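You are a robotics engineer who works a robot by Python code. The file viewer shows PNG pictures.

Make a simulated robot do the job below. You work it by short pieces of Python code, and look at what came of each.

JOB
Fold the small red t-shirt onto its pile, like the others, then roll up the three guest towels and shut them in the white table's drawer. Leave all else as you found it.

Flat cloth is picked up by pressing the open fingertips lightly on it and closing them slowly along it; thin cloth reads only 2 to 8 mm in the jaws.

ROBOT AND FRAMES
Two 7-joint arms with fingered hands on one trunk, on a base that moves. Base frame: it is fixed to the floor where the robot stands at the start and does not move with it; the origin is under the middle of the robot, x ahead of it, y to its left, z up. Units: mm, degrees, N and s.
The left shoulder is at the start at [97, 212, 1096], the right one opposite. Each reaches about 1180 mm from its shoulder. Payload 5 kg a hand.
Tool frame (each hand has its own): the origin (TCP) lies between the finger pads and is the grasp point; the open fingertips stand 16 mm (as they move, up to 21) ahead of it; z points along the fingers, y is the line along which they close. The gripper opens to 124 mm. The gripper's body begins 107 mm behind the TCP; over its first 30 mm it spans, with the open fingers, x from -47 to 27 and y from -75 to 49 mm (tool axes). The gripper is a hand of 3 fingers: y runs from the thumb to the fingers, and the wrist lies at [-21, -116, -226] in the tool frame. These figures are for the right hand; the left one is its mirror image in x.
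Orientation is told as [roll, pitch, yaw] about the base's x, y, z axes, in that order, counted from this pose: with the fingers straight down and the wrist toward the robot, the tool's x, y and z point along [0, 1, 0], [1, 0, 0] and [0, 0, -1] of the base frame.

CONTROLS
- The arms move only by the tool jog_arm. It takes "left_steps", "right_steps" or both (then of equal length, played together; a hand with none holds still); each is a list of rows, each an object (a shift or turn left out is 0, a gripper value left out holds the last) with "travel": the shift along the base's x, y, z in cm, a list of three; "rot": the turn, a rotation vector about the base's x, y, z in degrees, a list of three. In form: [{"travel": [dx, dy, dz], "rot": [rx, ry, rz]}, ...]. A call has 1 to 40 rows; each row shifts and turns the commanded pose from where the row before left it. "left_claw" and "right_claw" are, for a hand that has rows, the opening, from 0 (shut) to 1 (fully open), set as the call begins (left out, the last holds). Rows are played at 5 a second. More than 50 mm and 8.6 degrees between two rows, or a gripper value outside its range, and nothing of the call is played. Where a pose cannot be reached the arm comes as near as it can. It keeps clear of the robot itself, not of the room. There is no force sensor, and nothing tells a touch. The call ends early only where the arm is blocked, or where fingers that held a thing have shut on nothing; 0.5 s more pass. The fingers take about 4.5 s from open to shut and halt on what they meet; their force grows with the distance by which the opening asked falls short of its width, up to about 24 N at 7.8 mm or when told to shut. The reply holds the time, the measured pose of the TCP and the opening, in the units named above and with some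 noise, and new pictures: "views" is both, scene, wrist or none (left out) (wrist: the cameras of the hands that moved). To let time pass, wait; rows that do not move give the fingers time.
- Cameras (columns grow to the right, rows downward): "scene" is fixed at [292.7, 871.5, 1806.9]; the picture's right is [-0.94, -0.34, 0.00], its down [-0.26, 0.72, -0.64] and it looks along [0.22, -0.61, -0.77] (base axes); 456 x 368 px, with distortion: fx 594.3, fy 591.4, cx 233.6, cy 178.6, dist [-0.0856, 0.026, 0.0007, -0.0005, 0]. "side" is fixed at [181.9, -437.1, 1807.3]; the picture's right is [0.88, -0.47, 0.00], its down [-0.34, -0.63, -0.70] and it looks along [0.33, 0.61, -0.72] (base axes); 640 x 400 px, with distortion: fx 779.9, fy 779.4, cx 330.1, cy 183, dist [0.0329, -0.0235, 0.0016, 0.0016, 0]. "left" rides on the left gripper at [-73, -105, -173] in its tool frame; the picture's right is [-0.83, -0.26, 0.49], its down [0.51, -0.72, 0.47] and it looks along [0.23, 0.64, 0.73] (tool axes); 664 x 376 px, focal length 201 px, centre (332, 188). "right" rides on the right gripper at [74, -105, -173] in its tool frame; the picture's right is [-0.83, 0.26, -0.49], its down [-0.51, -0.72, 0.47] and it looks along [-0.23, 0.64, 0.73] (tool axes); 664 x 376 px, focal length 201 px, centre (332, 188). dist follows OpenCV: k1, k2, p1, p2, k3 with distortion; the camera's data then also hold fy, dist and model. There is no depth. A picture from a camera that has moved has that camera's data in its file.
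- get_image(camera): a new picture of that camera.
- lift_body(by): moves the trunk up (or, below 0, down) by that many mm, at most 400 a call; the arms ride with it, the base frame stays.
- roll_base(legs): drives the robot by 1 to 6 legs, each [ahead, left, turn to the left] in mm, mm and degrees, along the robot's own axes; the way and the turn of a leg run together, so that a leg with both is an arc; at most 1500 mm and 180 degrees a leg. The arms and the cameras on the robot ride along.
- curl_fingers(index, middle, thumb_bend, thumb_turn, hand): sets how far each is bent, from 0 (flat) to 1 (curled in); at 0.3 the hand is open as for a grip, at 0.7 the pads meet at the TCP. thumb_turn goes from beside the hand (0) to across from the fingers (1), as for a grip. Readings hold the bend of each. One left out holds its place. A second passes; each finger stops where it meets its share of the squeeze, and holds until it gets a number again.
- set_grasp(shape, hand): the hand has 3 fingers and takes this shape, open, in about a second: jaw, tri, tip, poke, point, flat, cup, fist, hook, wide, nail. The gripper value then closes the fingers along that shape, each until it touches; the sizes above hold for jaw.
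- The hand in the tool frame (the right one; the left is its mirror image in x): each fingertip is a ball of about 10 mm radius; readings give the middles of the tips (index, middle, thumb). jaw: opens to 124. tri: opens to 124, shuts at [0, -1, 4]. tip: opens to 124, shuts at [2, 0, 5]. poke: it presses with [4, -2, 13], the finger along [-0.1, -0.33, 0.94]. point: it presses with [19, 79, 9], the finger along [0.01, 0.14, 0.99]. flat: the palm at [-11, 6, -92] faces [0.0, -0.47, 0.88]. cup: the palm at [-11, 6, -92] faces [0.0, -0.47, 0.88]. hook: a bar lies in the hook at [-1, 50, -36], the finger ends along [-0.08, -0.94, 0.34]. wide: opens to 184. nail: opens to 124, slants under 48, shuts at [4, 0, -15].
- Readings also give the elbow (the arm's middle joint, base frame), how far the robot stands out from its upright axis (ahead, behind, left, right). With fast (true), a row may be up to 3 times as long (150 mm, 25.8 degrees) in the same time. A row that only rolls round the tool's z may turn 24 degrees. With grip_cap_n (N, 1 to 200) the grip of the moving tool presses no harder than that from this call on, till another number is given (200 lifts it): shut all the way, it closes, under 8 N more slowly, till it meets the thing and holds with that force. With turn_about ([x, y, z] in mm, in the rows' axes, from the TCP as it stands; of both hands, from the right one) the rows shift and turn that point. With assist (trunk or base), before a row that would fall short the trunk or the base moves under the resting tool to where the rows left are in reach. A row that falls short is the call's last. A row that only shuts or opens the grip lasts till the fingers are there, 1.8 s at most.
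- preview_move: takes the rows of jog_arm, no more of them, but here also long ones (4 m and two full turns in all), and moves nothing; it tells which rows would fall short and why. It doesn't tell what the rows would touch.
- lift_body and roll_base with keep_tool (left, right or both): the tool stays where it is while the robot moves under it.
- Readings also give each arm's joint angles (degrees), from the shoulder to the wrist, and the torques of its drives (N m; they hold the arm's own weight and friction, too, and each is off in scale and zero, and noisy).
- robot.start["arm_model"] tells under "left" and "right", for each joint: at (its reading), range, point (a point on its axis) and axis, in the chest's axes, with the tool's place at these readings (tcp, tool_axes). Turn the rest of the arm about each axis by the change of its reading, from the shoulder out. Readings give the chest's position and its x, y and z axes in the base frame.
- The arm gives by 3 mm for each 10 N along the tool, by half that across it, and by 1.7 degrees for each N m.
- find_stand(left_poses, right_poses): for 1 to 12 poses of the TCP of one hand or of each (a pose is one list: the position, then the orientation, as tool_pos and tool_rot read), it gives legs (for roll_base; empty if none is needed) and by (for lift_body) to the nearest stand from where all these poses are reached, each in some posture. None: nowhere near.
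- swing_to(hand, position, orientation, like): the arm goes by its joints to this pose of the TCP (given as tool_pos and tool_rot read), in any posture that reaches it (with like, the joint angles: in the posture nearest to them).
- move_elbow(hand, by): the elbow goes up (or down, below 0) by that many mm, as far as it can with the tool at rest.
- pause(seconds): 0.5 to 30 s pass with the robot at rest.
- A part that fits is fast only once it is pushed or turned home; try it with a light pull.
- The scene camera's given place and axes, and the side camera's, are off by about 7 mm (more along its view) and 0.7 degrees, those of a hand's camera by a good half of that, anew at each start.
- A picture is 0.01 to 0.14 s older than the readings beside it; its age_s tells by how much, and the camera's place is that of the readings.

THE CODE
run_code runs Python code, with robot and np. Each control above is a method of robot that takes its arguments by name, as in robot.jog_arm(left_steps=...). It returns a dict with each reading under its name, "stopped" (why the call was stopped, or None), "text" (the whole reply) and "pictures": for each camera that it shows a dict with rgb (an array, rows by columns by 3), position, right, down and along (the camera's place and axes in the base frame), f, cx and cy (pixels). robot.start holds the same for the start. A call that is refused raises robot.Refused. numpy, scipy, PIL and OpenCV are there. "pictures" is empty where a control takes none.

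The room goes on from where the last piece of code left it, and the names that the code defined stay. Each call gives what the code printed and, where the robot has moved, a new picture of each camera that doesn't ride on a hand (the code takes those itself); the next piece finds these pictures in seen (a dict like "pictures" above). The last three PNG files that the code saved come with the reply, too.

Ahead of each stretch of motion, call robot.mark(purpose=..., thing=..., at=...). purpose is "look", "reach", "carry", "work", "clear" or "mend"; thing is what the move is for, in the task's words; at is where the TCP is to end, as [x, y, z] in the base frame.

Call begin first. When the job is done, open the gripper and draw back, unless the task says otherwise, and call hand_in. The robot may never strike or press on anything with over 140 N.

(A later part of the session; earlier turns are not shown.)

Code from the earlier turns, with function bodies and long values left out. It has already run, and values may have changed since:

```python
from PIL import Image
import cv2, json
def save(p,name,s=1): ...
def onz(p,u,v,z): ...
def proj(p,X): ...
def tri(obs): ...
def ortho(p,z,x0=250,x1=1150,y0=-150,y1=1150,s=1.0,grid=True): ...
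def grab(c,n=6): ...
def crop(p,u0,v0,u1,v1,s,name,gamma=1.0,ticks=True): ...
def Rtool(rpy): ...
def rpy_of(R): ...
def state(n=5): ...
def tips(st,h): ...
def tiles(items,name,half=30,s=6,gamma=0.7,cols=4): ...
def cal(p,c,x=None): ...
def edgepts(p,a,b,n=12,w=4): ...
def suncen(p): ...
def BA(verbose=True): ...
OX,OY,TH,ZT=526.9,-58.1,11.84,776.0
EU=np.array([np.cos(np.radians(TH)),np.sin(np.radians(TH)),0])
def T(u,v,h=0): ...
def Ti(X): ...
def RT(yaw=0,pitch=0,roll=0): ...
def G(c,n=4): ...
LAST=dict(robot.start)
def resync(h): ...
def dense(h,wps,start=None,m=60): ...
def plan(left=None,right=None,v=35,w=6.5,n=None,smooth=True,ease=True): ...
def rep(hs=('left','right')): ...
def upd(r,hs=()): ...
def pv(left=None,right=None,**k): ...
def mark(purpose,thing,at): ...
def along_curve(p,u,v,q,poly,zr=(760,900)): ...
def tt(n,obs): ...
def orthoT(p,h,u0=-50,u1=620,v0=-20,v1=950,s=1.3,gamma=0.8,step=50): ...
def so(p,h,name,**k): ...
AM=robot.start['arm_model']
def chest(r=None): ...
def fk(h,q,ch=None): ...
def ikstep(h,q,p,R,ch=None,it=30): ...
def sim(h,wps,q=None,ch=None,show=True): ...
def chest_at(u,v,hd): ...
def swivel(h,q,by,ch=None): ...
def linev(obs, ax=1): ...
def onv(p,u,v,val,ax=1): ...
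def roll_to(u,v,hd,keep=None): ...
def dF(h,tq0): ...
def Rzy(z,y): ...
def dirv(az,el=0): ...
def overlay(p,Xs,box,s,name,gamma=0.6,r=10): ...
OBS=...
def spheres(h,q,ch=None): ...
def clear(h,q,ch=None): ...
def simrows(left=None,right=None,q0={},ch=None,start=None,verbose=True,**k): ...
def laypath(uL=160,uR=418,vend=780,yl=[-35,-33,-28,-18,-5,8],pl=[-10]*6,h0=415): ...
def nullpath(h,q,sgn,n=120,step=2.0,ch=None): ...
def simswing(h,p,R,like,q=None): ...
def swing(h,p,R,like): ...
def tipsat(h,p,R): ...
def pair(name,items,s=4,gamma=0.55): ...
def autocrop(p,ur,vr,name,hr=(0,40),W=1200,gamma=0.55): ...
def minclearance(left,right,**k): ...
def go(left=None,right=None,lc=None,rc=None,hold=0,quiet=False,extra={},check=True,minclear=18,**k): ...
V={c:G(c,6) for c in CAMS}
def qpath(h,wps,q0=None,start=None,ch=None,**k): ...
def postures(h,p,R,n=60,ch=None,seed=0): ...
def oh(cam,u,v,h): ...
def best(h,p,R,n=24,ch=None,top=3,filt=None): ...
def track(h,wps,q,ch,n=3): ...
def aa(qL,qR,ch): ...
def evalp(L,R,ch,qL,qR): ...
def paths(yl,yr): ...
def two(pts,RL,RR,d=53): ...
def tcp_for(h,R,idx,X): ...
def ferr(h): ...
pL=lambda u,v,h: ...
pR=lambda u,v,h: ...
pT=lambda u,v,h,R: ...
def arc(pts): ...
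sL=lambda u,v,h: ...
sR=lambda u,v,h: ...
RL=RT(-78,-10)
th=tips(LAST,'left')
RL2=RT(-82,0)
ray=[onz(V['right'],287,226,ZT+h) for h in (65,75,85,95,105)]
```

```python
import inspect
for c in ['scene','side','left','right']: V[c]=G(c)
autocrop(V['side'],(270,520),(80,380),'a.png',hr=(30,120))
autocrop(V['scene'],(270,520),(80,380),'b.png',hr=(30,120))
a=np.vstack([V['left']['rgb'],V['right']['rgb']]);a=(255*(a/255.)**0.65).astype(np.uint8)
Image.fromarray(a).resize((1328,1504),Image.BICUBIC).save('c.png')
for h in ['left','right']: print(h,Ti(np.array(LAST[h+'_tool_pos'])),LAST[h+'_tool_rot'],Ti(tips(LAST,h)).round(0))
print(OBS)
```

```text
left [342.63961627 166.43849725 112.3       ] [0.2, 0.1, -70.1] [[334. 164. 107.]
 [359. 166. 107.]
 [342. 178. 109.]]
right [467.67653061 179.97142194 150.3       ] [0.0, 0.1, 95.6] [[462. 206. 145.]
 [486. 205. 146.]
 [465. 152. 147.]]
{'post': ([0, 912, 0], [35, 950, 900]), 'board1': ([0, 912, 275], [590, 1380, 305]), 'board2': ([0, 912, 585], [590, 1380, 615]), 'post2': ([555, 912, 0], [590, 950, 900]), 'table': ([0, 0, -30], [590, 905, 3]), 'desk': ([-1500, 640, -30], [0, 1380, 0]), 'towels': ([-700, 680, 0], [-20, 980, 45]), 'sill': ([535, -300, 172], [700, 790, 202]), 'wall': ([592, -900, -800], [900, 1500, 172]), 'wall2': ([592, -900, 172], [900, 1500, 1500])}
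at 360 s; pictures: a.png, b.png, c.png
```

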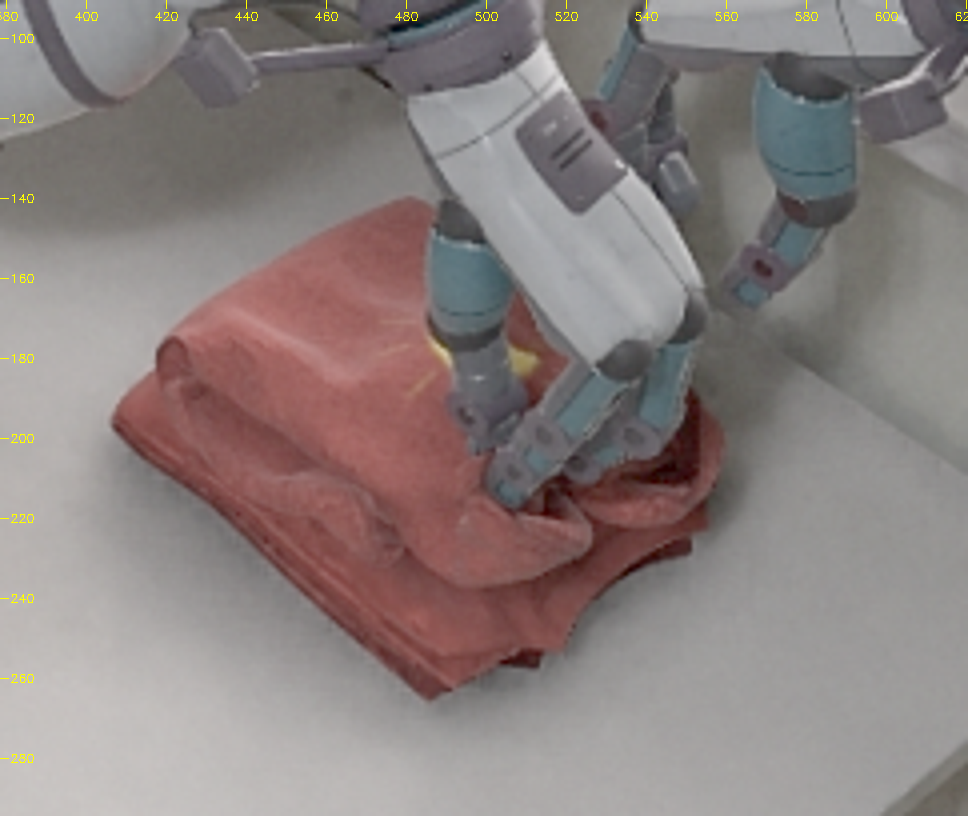

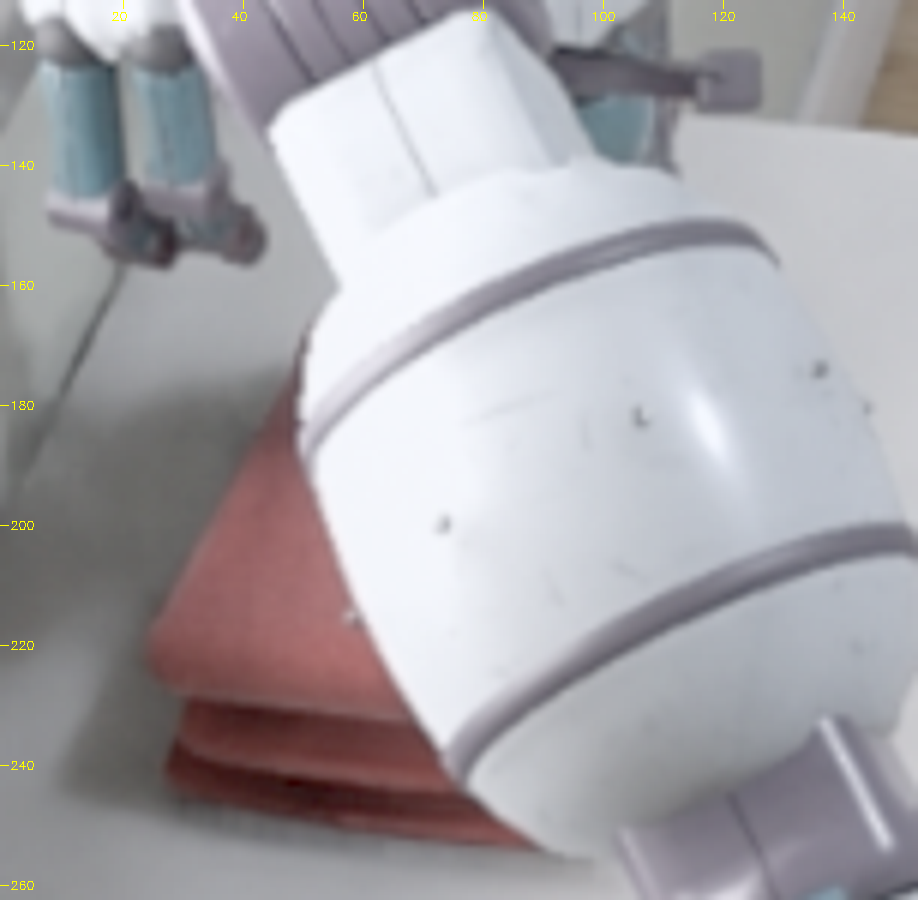

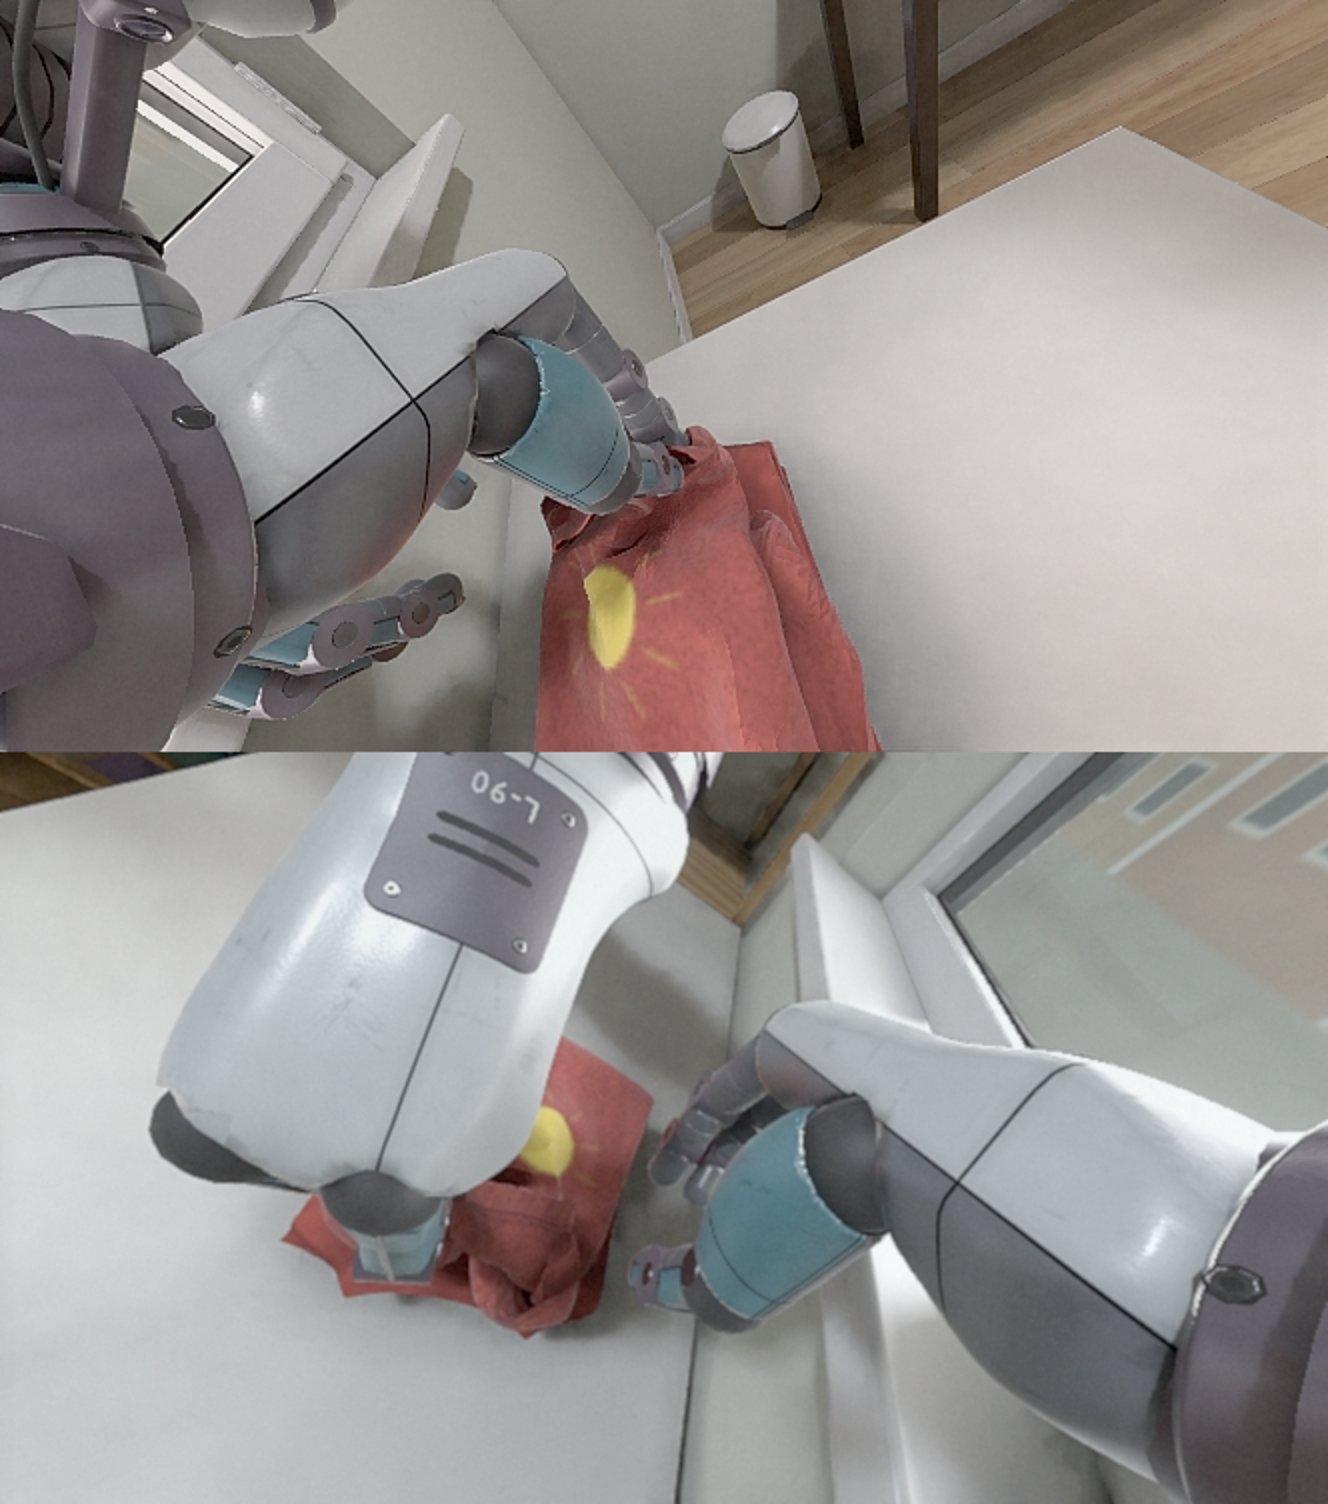

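```python
V['right']=G('right',8);V['left']=G('left',8)
crop(V['right'],200,160,340,310,7,'a.png',0.55)
crop(V['left'],255,195,415,345,7,'b.png',0.7)
crop(V['side'],470,160,580,270,9,'c.png',0.6)
```

```text
at 360 s; pictures: a.png, b.png, c.png
```

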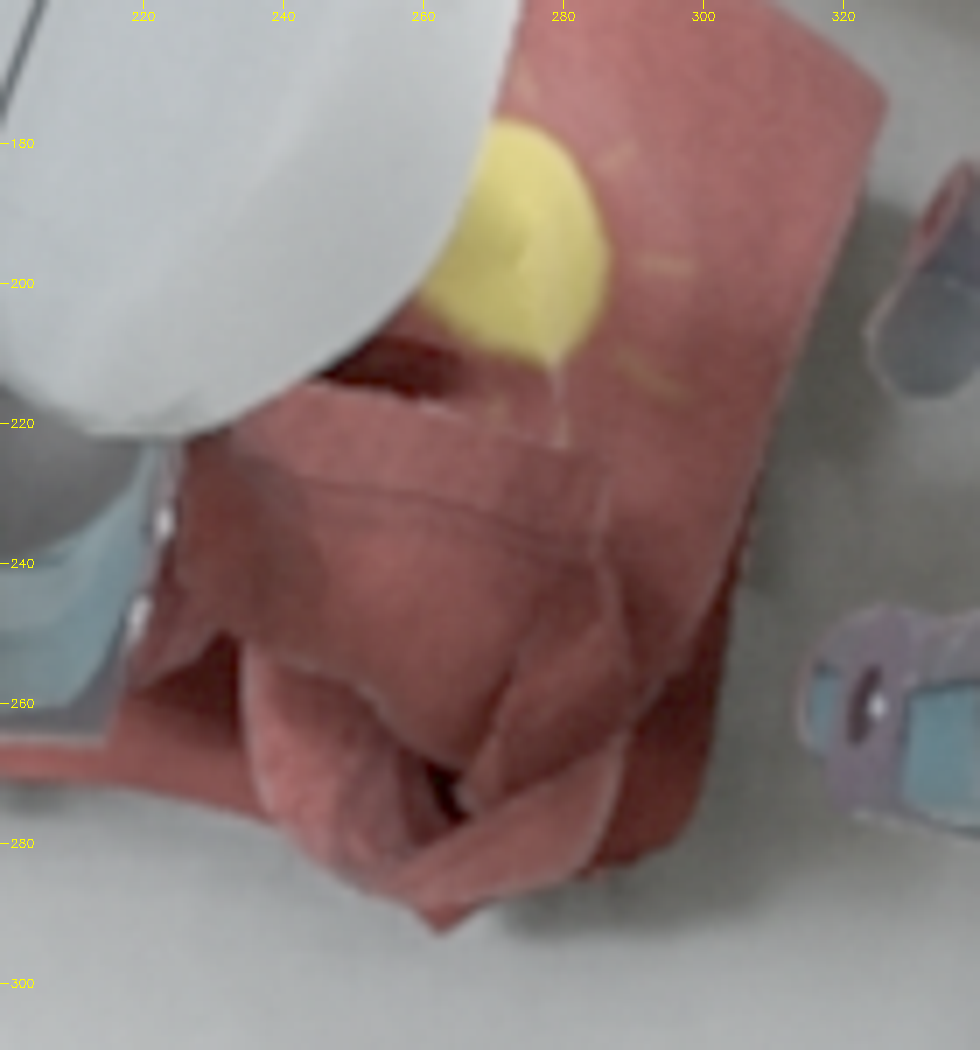

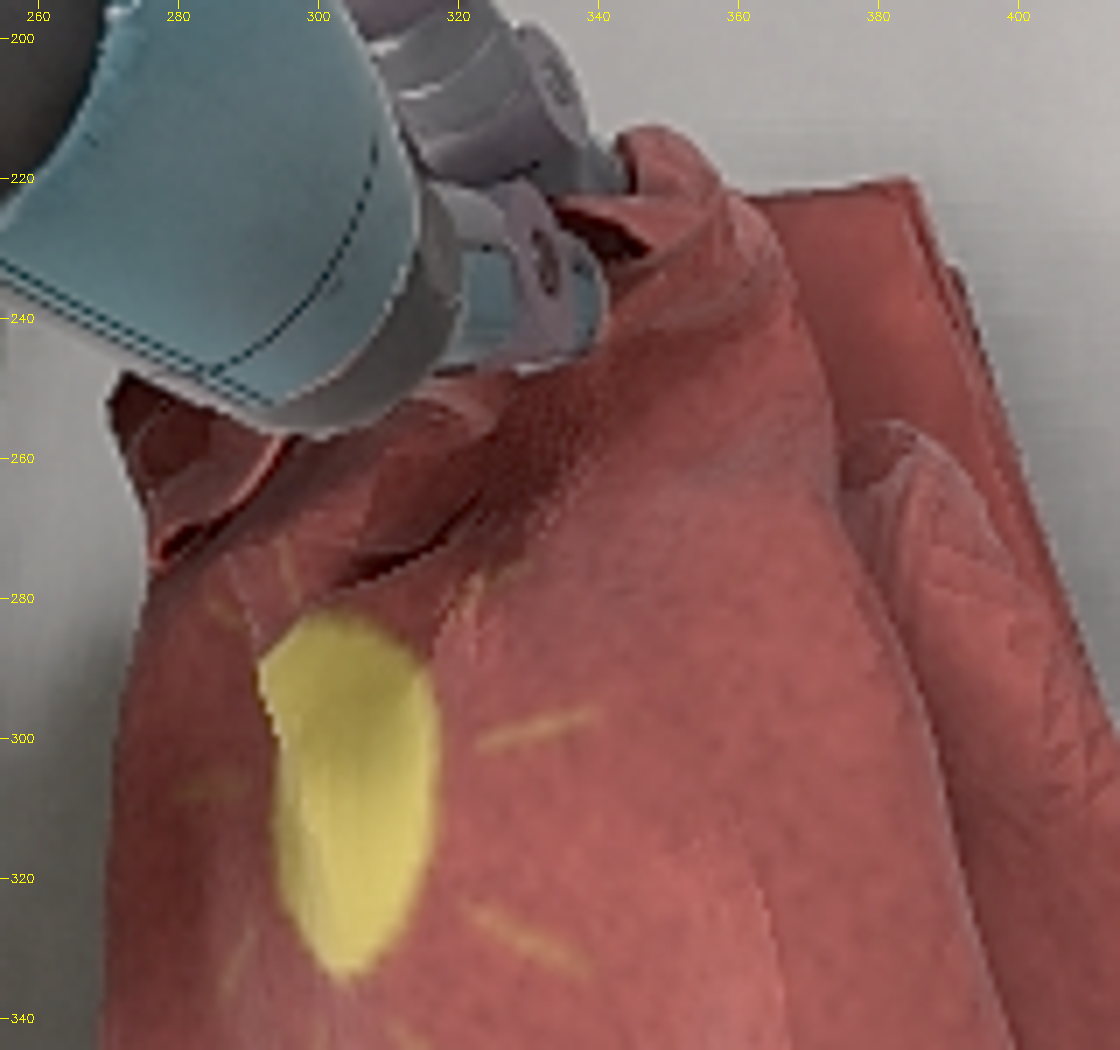

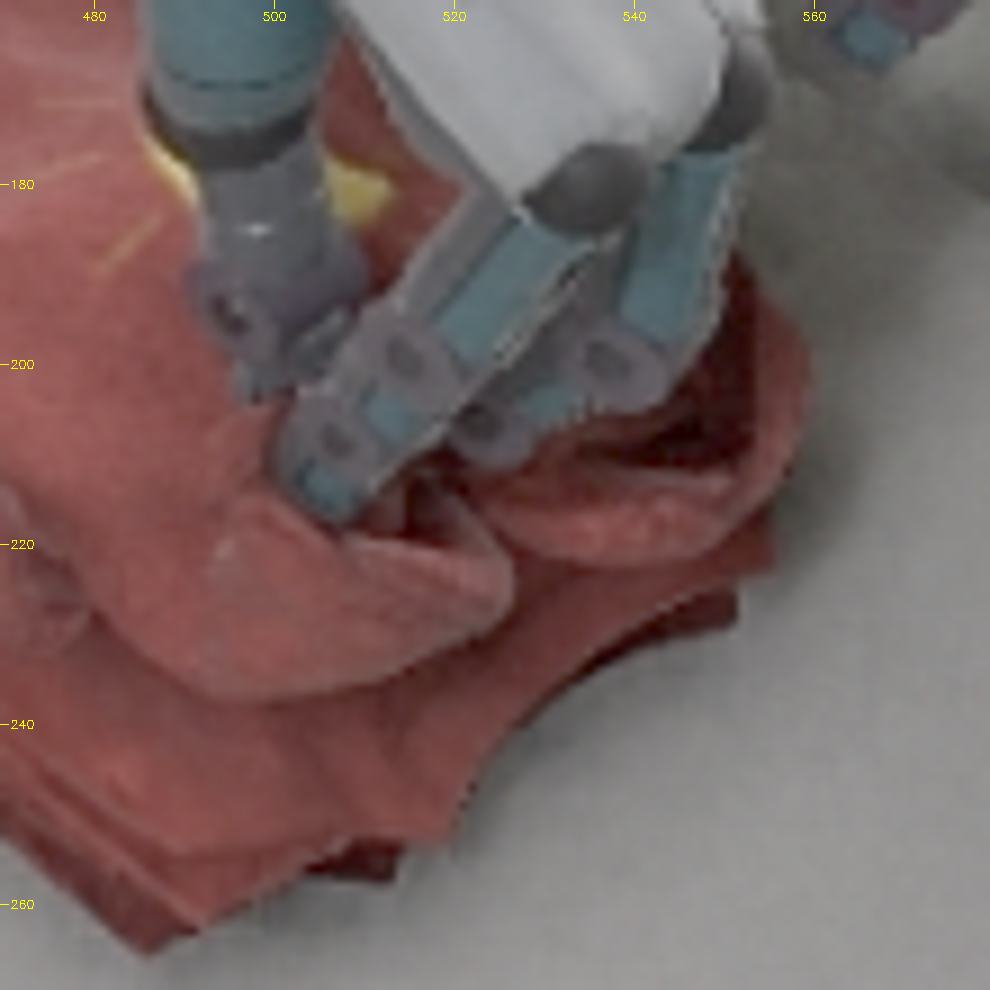

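```python
X=tt('far pt',[('right',286.5,224.5),('left',276.3,276)])
X=tt('sun',[('right',273,194),('left',304,306)])
for h in [80,90,100,110]:
    print(h,[Ti(onz(V['right'],u,v,ZT+h)).round(0)[:2].tolist() for u,v in [(286.5,224.5),(265,219),(244,213.5),(285,241),(266,269),(256,286),(290,262),(270,250)]])
for h in [80,90,100,110]:
    print(h,[Ti(onz(V['left'],u,v,ZT+h)).round(0)[:2].tolist() for u,v in [(276.3,276),(286,268),(295,257),(271,249),(318,250),(325,255)]])
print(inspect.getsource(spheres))
```

```text
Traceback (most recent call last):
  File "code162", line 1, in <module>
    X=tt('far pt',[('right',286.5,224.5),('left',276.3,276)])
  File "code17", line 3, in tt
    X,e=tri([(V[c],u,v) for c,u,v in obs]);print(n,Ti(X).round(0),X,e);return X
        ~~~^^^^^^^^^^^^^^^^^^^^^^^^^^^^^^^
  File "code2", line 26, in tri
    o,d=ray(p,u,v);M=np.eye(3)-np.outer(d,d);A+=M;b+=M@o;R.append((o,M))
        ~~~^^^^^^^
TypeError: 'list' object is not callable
at 360 s; pictures: none, as the robot has not moved
```

```python
def ray(p,u,v):
    K=np.array([[p['f'],0,p['cx']],[0,p.get('fy',p['f']),p['cy']],[0,0,1.]])
    x,y=cv2.undistortPoints(np.array([[[u,v]]],float),K,np.array(p['dist'],float) if 'dist' in p else None)[0,0]
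    d=x*np.array(p['right'])+y*np.array(p['down'])+np.array(p['along'])
    return np.array(p['position'],float),d/np.linalg.norm(d)
X=tt('far pt',[('right',286.5,224.5),('left',276.3,276)])
X=tt('sun',[('right',273,194),('left',304,306)])
for h in [80,90,100,110]:
    print(h,[Ti(onz(V['right'],u,v,ZT+h)).round(0)[:2].tolist() for u,v in [(286.5,224.5),(265,219),(244,213.5),(285,241),(266,269),(256,286),(290,262),(270,250)]])
for h in [80,90,100,110]:
    print(h,[Ti(onz(V['left'],u,v,ZT+h)).round(0)[:2].tolist() for u,v in [(276.3,276),(286,268),(295,257),(271,249),(318,250),(325,255)]])
print(Ti(V['left']['position']),Ti(V['right']['position']))
```

```text
far pt [429. 192.  94.] [907.7 218.4 870.2] [1.8, 1.8]
sun [401. 229.  83.] [872.5 248.6 858.6] [2.5, 2.5]
80 [[434.0, 201.0], [407.0, 197.0], [382.0, 193.0], [439.0, 180.0], [429.0, 144.0], [425.0, 126.0], [452.0, 159.0], [426.0, 164.0]]
90 [[432.0, 196.0], [406.0, 192.0], [383.0, 189.0], [436.0, 176.0], [427.0, 142.0], [424.0, 124.0], [449.0, 156.0], [424.0, 161.0]]
100 [[430.0, 191.0], [405.0, 188.0], [383.0, 184.0], [434.0, 173.0], [425.0, 139.0], [422.0, 123.0], [447.0, 153.0], [422.0, 158.0]]
110 [[428.0, 187.0], [404.0, 183.0], [383.0, 180.0], [432.0, 169.0], [424.0, 137.0], [421.0, 121.0], [444.0, 150.0], [421.0, 155.0]]
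80 [[440.0, 186.0], [425.0, 181.0], [410.0, 171.0], [451.0, 148.0], [375.0, 173.0], [367.0, 182.0]]
90 [[431.0, 190.0], [416.0, 185.0], [402.0, 176.0], [441.0, 153.0], [370.0, 177.0], [361.0, 186.0]]
100 [[422.0, 194.0], [408.0, 189.0], [395.0, 180.0], [432.0, 159.0], [364.0, 182.0], [356.0, 190.0]]
110 [[413.0, 198.0], [400.0, 193.0], [387.0, 185.0], [422.0, 164.0], [358.0, 186.0], [350.0, 194.0]]
[254.76432679 263.13306379 284.78199365] [387.32809673  91.00571671 314.82113906]
at 360 s; pictures: none, as the robot has not moved
```

```python
def armarm(ql,qr,ch=None):
    return min((round(np.linalg.norm(a[1]-b[1])-a[2]-b[2]),a[0],b[0]) for a in spheres('left',ql,ch) for b in spheres('right',qr,ch))
print(AM['left']['range'],AM['right']['range'])
print(RT(84,0,10)[:,2]@EU, RT(-82,0,10)[:,2]@EU)
ql0=np.array(LAST['left_joint angles'],float);qr0=np.array(LAST['right_joint angles'],float)
print(armarm(ql0,qr0))
for lr in [0,12,22]:
  for (y,p,r) in [(90,0,0),(90,15,0),(90,15,8),(75,15,8),(100,15,8),(90,25,8)]:
    Q,_=simrows([(T(343,165,112),RT(-82,0,lr))],[(T(422,184,94),RT(y,p,r))],verbose=False)
    x,Rx,pts,ax=fk('right',Q['right'])
    print(lr,(y,p,r),Q['right'].round(0),round(np.linalg.norm(x-T(422,184,94)),1),clear('right',Q['right']),clear('left',Q['left']),armarm(Q['left'],Q['right']))
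```

```text
[[-66.0, 170.0], [-23.0, 147.0], [-147.0, 147.0], [2.0, 144.0], [-164.0, 164.0], [-115.0, 115.0], [-172.0, 172.0]] [[-66.0, 170.0], [-23.0, 147.0], [-147.0, 147.0], [2.0, 144.0], [-164.0, 164.0], [-115.0, 115.0], [-172.0, 172.0]]
-0.17269691478056223 0.17195824553872419
(47, 'hand', 'hand')
0 (90, 0, 0) [112.  37. -89.  81. 112. -60. -52.] 0.1 (66, 'hand', 'sill') (92, 'elbow', 'table') (-1, 'hand', 'hand')
0 (90, 15, 0) [118.  32. -96.  79. 104. -66. -43.] 0.0 (66, 'hand', 'sill') (92, 'elbow', 'table') (7, 'hand', 'hand')
0 (90, 15, 8) [118.  29. -95.  72. 110. -72. -44.] 0.0 (45, 'wrist', 'wall2') (92, 'elbow', 'table') (21, 'hand', 'cam')
0 (75, 15, 8) [119.  31. -97.  76. 107. -66. -28.] 0.0 (43, 'hand', 'sill') (92, 'elbow', 'table') (12, 'hand', 'cam')
0 (100, 15, 8) [117.  27. -94.  70. 111. -76. -54.] 0.0 (37, 'wrist', 'wall2') (92, 'elbow', 'table') (22, 'hand', 'hand')
0 (90, 25, 8) [120.  25. -99.  71. 106. -76. -39.] 0.0 (45, 'wrist', 'wall2') (92, 'elbow', 'table') (-1, 'hand', 'cam')
12 (90, 0, 0) [112.  37. -89.  81. 112. -60. -52.] 0.1 (66, 'hand', 'sill') (83, 'elbow', 'towels') (22, 'hand', 'hand')
12 (90, 15, 0) [118.  32. -96.  79. 104. -66. -43.] 0.0 (66, 'hand', 'sill') (83, 'elbow', 'towels') (14, 'hand', 'cam')
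12 (90, 15, 8) [118.  29. -95.  72. 110. -72. -44.] 0.0 (45, 'wrist', 'wall2') (83, 'elbow', 'towels') (30, 'hand', 'cam')
12 (75, 15, 8) [119.  31. -97.  76. 107. -66. -28.] 0.0 (43, 'hand', 'sill') (83, 'elbow', 'towels') (20, 'hand', 'cam')
12 (100, 15, 8) [117.  27. -94.  70. 111. -76. -54.] 0.0 (37, 'wrist', 'wall2') (83, 'elbow', 'towels') (38, 'hand', 'cam')
12 (90, 25, 8) [120.  25. -99.  71. 106. -76. -39.] 0.0 (45, 'wrist', 'wall2') (83, 'elbow', 'towels') (16, 'hand', 'cam')
22 (90, 0, 0) [112.  37. -89.  81. 112. -60. -52.] 0.1 (66, 'hand', 'sill') (66, 'elbow', 'towels') (40, 'hand', 'cam')
22 (90, 15, 0) [118.  32. -96.  79. 104. -66. -43.] 0.0 (66, 'hand', 'sill') (66, 'elbow', 'towels') (24, 'hand', 'cam')
22 (90, 15, 8) [118.  29. -95.  72. 110. -72. -44.] 0.0 (45, 'wrist', 'wall2') (66, 'elbow', 'towels') (44, 'hand', 'cam')
22 (75, 15, 8) [119.  31. -97.  76. 107. -66. -28.] 0.0 (43, 'hand', 'sill') (66, 'elbow', 'towels') (33, 'hand', 'cam')
22 (100, 15, 8) [117.  27. -94.  70. 111. -76. -54.] 0.0 (37, 'wrist', 'wall2') (66, 'elbow', 'towels') (53, 'hand', 'cam')
22 (90, 25, 8) [120.  25. -99.  71. 106. -76. -39.] 0.0 (45, 'wrist', 'wall2') (66, 'elbow', 'towels') (38, 'hand', 'cam')
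at 360 s; pictures: none, as the robot has not moved
```

```python
L=[(T(345,166,138),RT(-82,0,12))];Rr=[(T(440,190,142),RT(92,15,7))]
simrows(L,Rr,v=10,w=4)
mark('reach','small red t-shirt (far collar point)',T(422,186,100))
go(L,Rr,v=10,w=4,hold=1)
for c in ['side','left','right']: V[c]=G(c,6)
crop(V['right'],200,150,380,330,6,'a.png',0.55)
crop(V['left'],235,195,415,365,6,'b.png',0.7)
crop(V['side'],440,130,600,280,6,'c.png',0.6)
```

```text
left 6 rows err 0.2 clear (92, 'elbow', 'table', 0) q [ 87.  21. -51. 101.  66. -79. -27.] elb [ 62. 601. 180.] wr [303. 277. 363.]
right 6 rows err 0.1 clear (29, 'wrist', 'wall2', 5) q [120.  27. -93.  69. 112. -76. -47.] elb [ 155. -152.  412.] wr [491. 137. 386.]
  arm-arm (48, 'hand', 'hand', 0)
t 361.3 rows 7 clear (29, 'wrist', 'wall2', 'right', 5)
left T [344.9 167.2 139. ] base [830.2 176.3 915. ] rot [12.1, -0.2, -70.1] err [-0.3  1.1  1. ] 0.2 w 0.0 
   tips [[-8.7, 1.6, 5.1], [16.1, 2.4, 5.0], [0.9, -11.7, 3.8]] tip h [132.2 137.5 135.4] 
   q [87.1, 21.8, -51.6, 100.8, 66.2, -78.0, -27.2] tq [35.32, -1.37, 20.44, 8.22, 0.54, 1.13, 0.09] elb [464.1, 545.9, 958.1]
right T [440.1 190.2 143.1] base [918.6 218.3 919.1] rot [7.0, 15.0, 103.8] err [0.  0.2 1.1] 0.0 w 35.0 
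   tips [[8.3, 25.6, 4.9], [-15.2, 26.8, 3.8], [-0.3, -28.3, 3.4]] tip h [132.8 130.7 147.1] 
   q [120.7, 26.9, -93.9, 69.3, 112.0, -75.8, -46.6] tq [68.49, 2.06, 22.0, 0.05, 0.55, 0.33, -0.18] elb [710.0, -174.9, 1188.8]
at 361 s; pictures: scene, side, a.png, b.png, c.png
```

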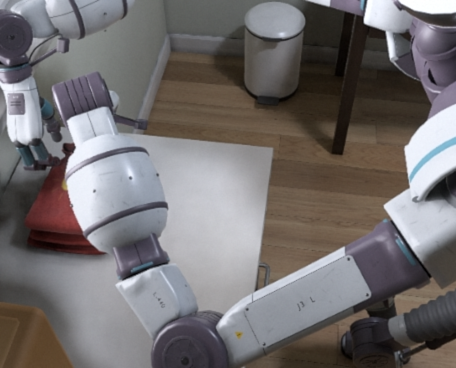

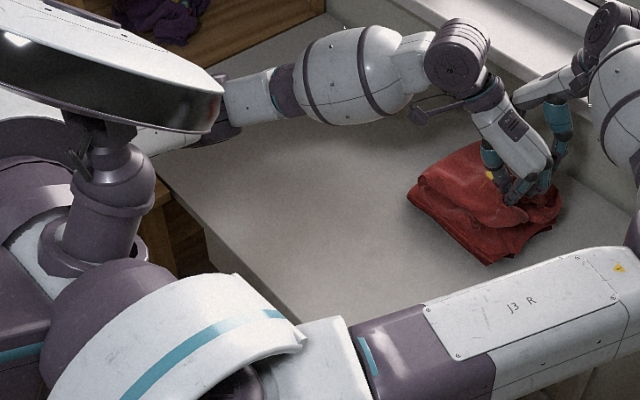

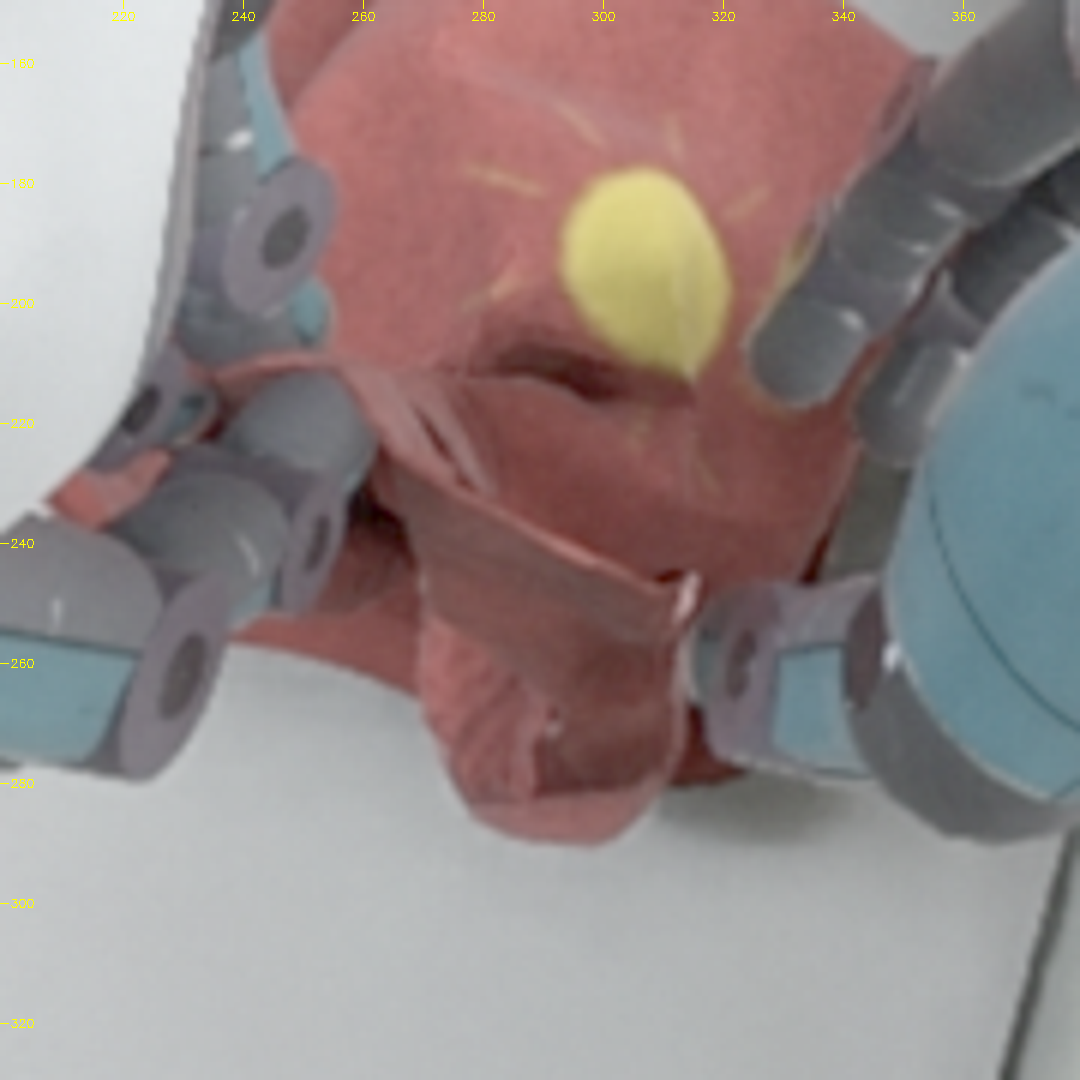

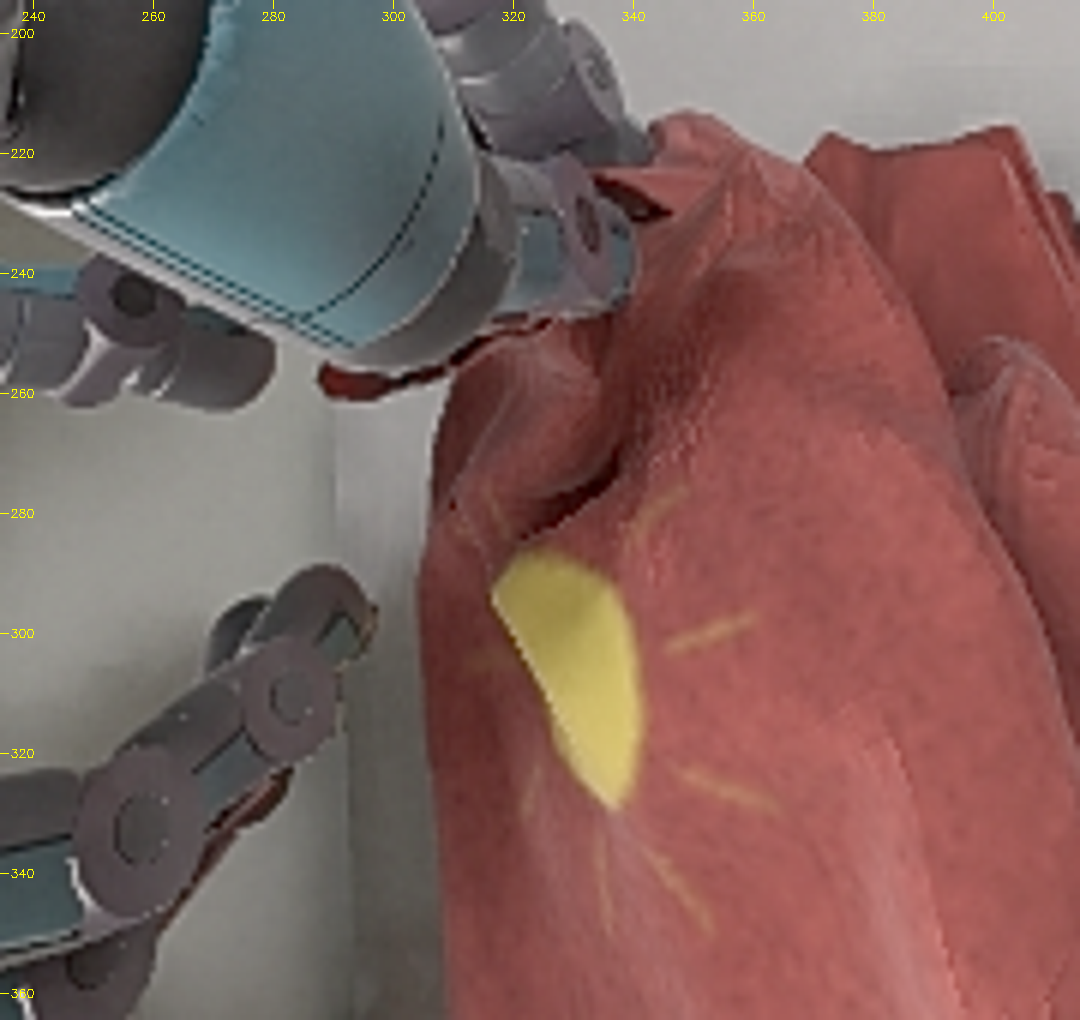

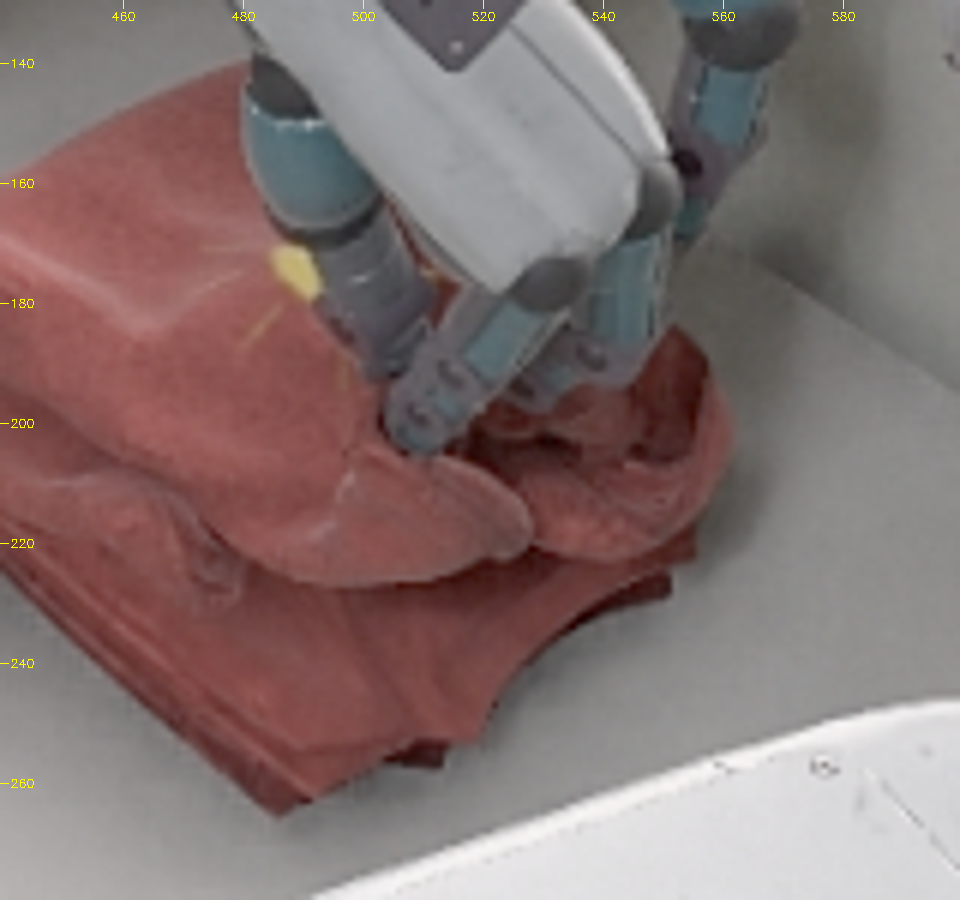

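```python
X=tt('far pt',[('right',315,245.5),('left',292,260.5)])
X=tt('far pt b',[('right',312,254),('left',288.5,256)])
X=tt('edge',[('right',309,248.5),('left',299,259.5)])
X=tt('sun',[('right',307,193),('left',329,305)])
for h in [100,110,120,130]:
    print(h,[Ti(onz(V['right'],u,v,ZT+h)).round(0)[:2].tolist() for u,v in [(315,245.5),(309,248.5),(295,241),(280,233),(310,258),(300,280),(290,290)]])
for h in [100,110,120,130]:
    print(h,[Ti(onz(V['left'],u,v,ZT+h)).round(0)[:2].tolist() for u,v in [(288,256),(293,261),(305,257),(315,250)]])
print(Ti(tips(LAST,'right')).round(0),Ti(tips(LAST,'left')).round(0))
```

```text
far pt [432. 173. 115.] [913.8 199.7 891. ] [1.5, 1.5]
far pt b [433. 165. 118.] [916.8 192.3 894.2] [0.4, 0.4]
edge [430. 170. 104.] [912.5 196.3 879.7] [0.4, 0.4]
sun [399. 231.  91.] [869.5 250.  867.2] [1.0, 1.0]
100 [[435.0, 177.0], [430.0, 171.0], [412.0, 171.0], [393.0, 172.0], [436.0, 162.0], [436.0, 138.0], [431.0, 125.0]]
110 [[433.0, 175.0], [429.0, 169.0], [411.0, 170.0], [393.0, 170.0], [434.0, 161.0], [434.0, 138.0], [429.0, 126.0]]
120 [[432.0, 173.0], [427.0, 168.0], [411.0, 168.0], [393.0, 169.0], [432.0, 160.0], [432.0, 138.0], [427.0, 126.0]]
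130 [[430.0, 172.0], [425.0, 167.0], [410.0, 167.0], [393.0, 167.0], [430.0, 159.0], [430.0, 138.0], [426.0, 127.0]]
100 [[456.0, 155.0], [446.0, 166.0], [421.0, 168.0], [401.0, 166.0]]
110 [[444.0, 161.0], [434.0, 171.0], [411.0, 173.0], [392.0, 171.0]]
120 [[432.0, 166.0], [423.0, 176.0], [401.0, 178.0], [383.0, 175.0]]
130 [[420.0, 171.0], [411.0, 180.0], [390.0, 183.0], [374.0, 180.0]]
[[430. 214. 133.]
 [454. 215. 131.]
 [441. 162. 147.]] [[338. 165. 132.]
 [362. 167. 137.]
 [345. 179. 135.]]
at 361 s; pictures: none, as the robot has not moved
```

```python
Rg=RT(92,8,7)
Rr=[(T(424,170,134),RT(92,10,7)),(T(422,168,110),Rg)]
simrows(None,Rr,v=12,w=4)
mark('reach','small red t-shirt (far collar point)',T(422,168,110))
go(None,Rr,rc=0.2,v=12,w=4,hold=1)
V['right']=G('right',6);V['left']=G('left',6)
crop(V['right'],230,150,410,330,6,'a.png',0.55)
crop(V['left'],235,195,415,365,6,'b.png',0.7)
```

```text
right 6 rows err 0.1 clear (33, 'wrist', 'wall2', 0) q [116.  33. -92.  74. 114. -71. -50.] elb [ 135. -198.  383.] wr [474.  86. 345.]
  arm-arm (35, 'hand', 'hand', 3)
t 363.0 rows 7 clear (33, 'wrist', 'wall2', 'right', 0)
right T [422.  167.4 110.1] base [905.6 192.3 886.1] rot [7.0, 8.0, 103.8] err [ 0.1 -0.6  0.1] 0.0 w 24.8 
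   tips [[8.8, 21.6, 5.2], [-15.3, 22.6, 4.8], [-0.1, -23.1, 3.6]] tip h [103.  100.4 109.8] 
   q [116.2, 32.9, -91.5, 74.3, 114.1, -70.9, -50.2] tq [65.93, 2.75, 23.04, 2.87, 0.81, 0.42, -0.37] elb [700.1, -224.2, 1159.0]
at 363 s; pictures: scene, side, a.png, b.png
```

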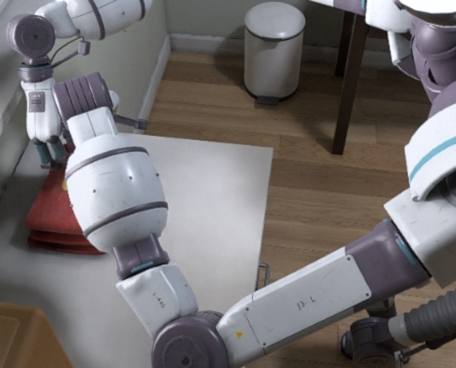

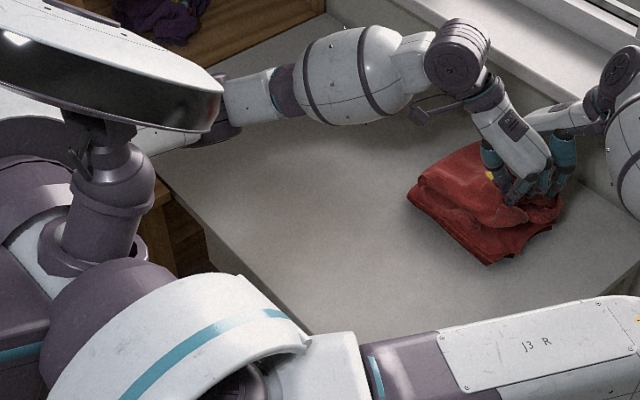

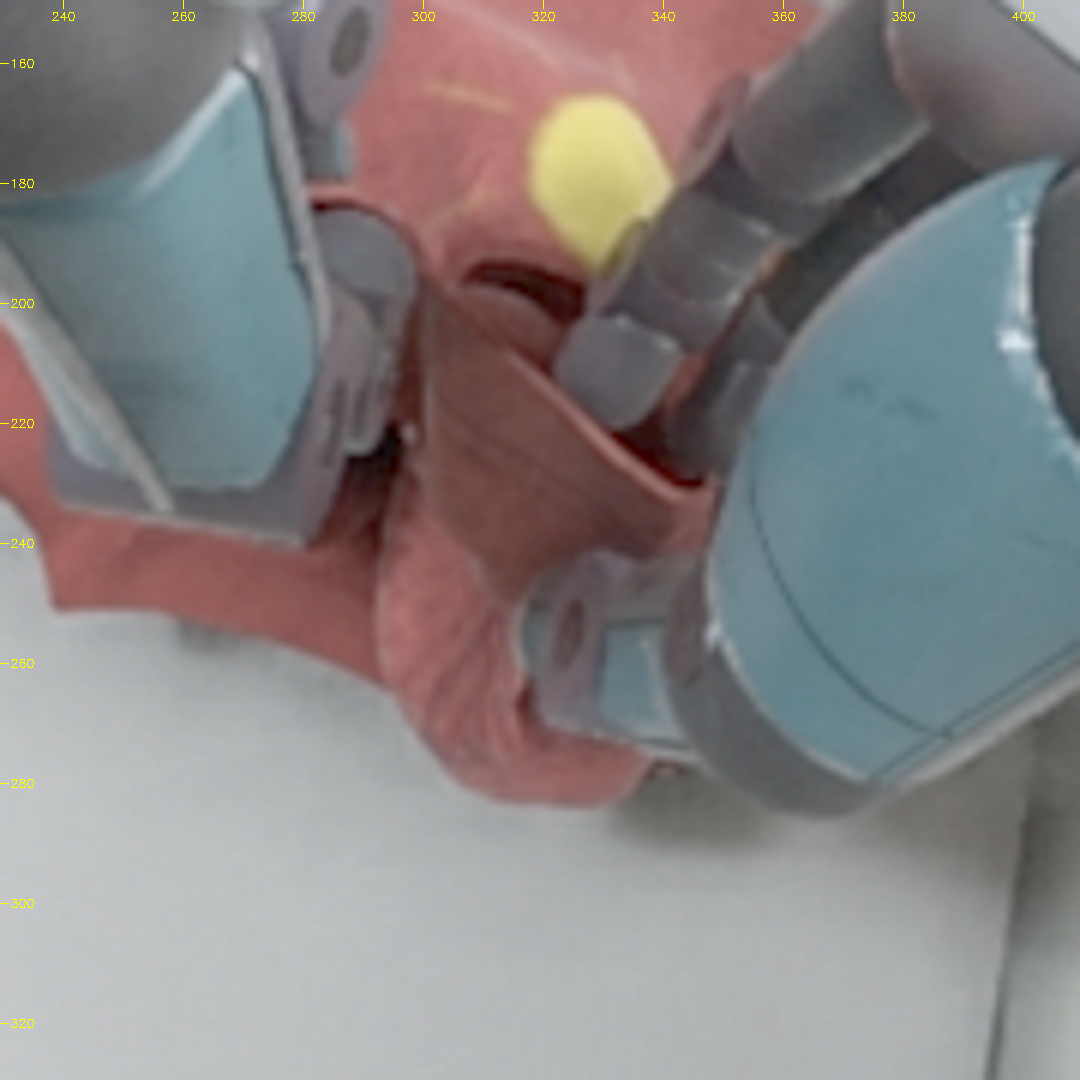

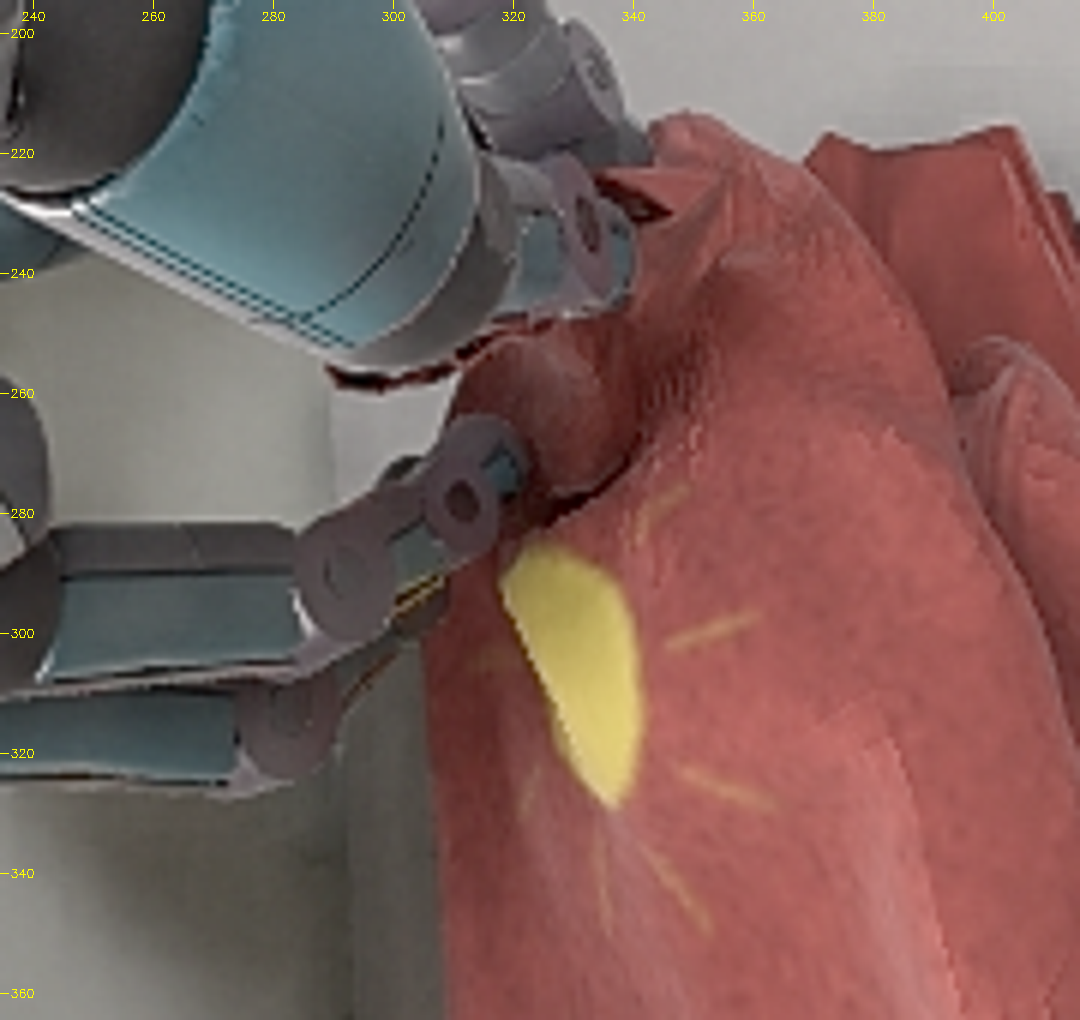

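```python
mark('work','small red t-shirt (unroll the collar end)',T(428,170,200))
r=upd(robot.jog_arm(right_steps=[{'travel':[0,0,0]}],right_claw=0.0));rep(['right'])
L=[(T(346,168,165),RT(-84,3,12)),(T(347,172,200),RT(-86,10,12))];Rr=[(T(425,168,158),RT(92,2,6)),(T(428,170,200),RT(92,-10,5))]
simrows(L,Rr,v=14,w=4)
go(L,Rr,v=14,w=4,hold=1)
for c in ['side','scene','left','right']: V[c]=G(c,6)
a=np.vstack([V['left']['rgb'][150:,200:520],V['right']['rgb'][110:336,200:520]]);a=(255*(a/255.)**0.65).astype(np.uint8)
Image.fromarray(a).resize((960,1356),Image.BICUBIC).save('a.png')
crop(V['side'],390,90,600,280,5,'c.png',0.6)
crop(V['scene'],0,90,140,270,6,'b.png',0.6)
```

```text
right T [421.9 167.4 110.6] base [905.5 192.3 886.6] rot [7.0, 8.0, 103.8] err [ 0.  -0.6  0.6] 0.0 w 0.0 
   tips [[10.1, 2.1, 4.6], [-16.2, 2.3, 4.9], [0.4, -11.1, 4.1]] tip h [107.  103.5 108.2] 
   q [116.2, 32.9, -91.5, 74.3, 114.1, -70.9, -50.2] tq [65.9, 2.2, 23.66, 1.86, 0.79, 0.42, -0.22] elb [700.1, -224.2, 1159.0]
left 8 rows err 0.1 clear (101, 'elbow', 'towels', 0) q [ 96.  19. -54.  97.  70. -89. -28.] elb [103. 580. 245.] wr [316. 245. 442.]
right 8 rows err 0.2 clear (46, 'wrist', 'wall2', 0) q [114.  38. -82.  76. 126. -69. -58.] elb [ 113. -237.  378.] wr [474.  19. 399.]
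  arm-arm (30, 'hand', 'hand', 5)
t 367.2 rows 9 clear (46, 'wrist', 'wall2', 'right', 0)
left T [346.6 173.4 200.6] base [830.6 182.7 976.6] rot [12.0, 9.9, -74.2] err [-0.6  1.3  0.6] 0.1 w 0.0 
   tips [[-8.7, 1.6, 5.1], [16.1, 2.4, 5.0], [0.9, -11.7, 3.8]] tip h [193.6 198.7 199.1] 
   q [96.3, 18.7, -53.8, 97.3, 69.6, -89.4, -28.3] tq [37.28, -2.41, 21.04, 5.83, 0.43, 1.07, 0.08] elb [508.0, 531.0, 1018.9]
right T [427.6 170.  200.3] base [910.5 196.  976.3] rot [4.8, -10.0, 103.7] err [-0.4 -0.1  0.3] 0.3 w 0.0 
   tips [[8.6, 1.4, 5.1], [-16.2, 2.3, 4.9], [-1.3, -10.7, 4.2]] tip h [196.2 194.6 194.2] 
   q [114.7, 38.4, -81.9, 76.0, 125.8, -68.8, -57.4] tq [63.56, 3.7, 24.73, 2.51, 1.24, 0.56, -0.27] elb [685.9, -269.0, 1155.2]
at 367 s; pictures: scene, side, a.png, c.png, b.png
```

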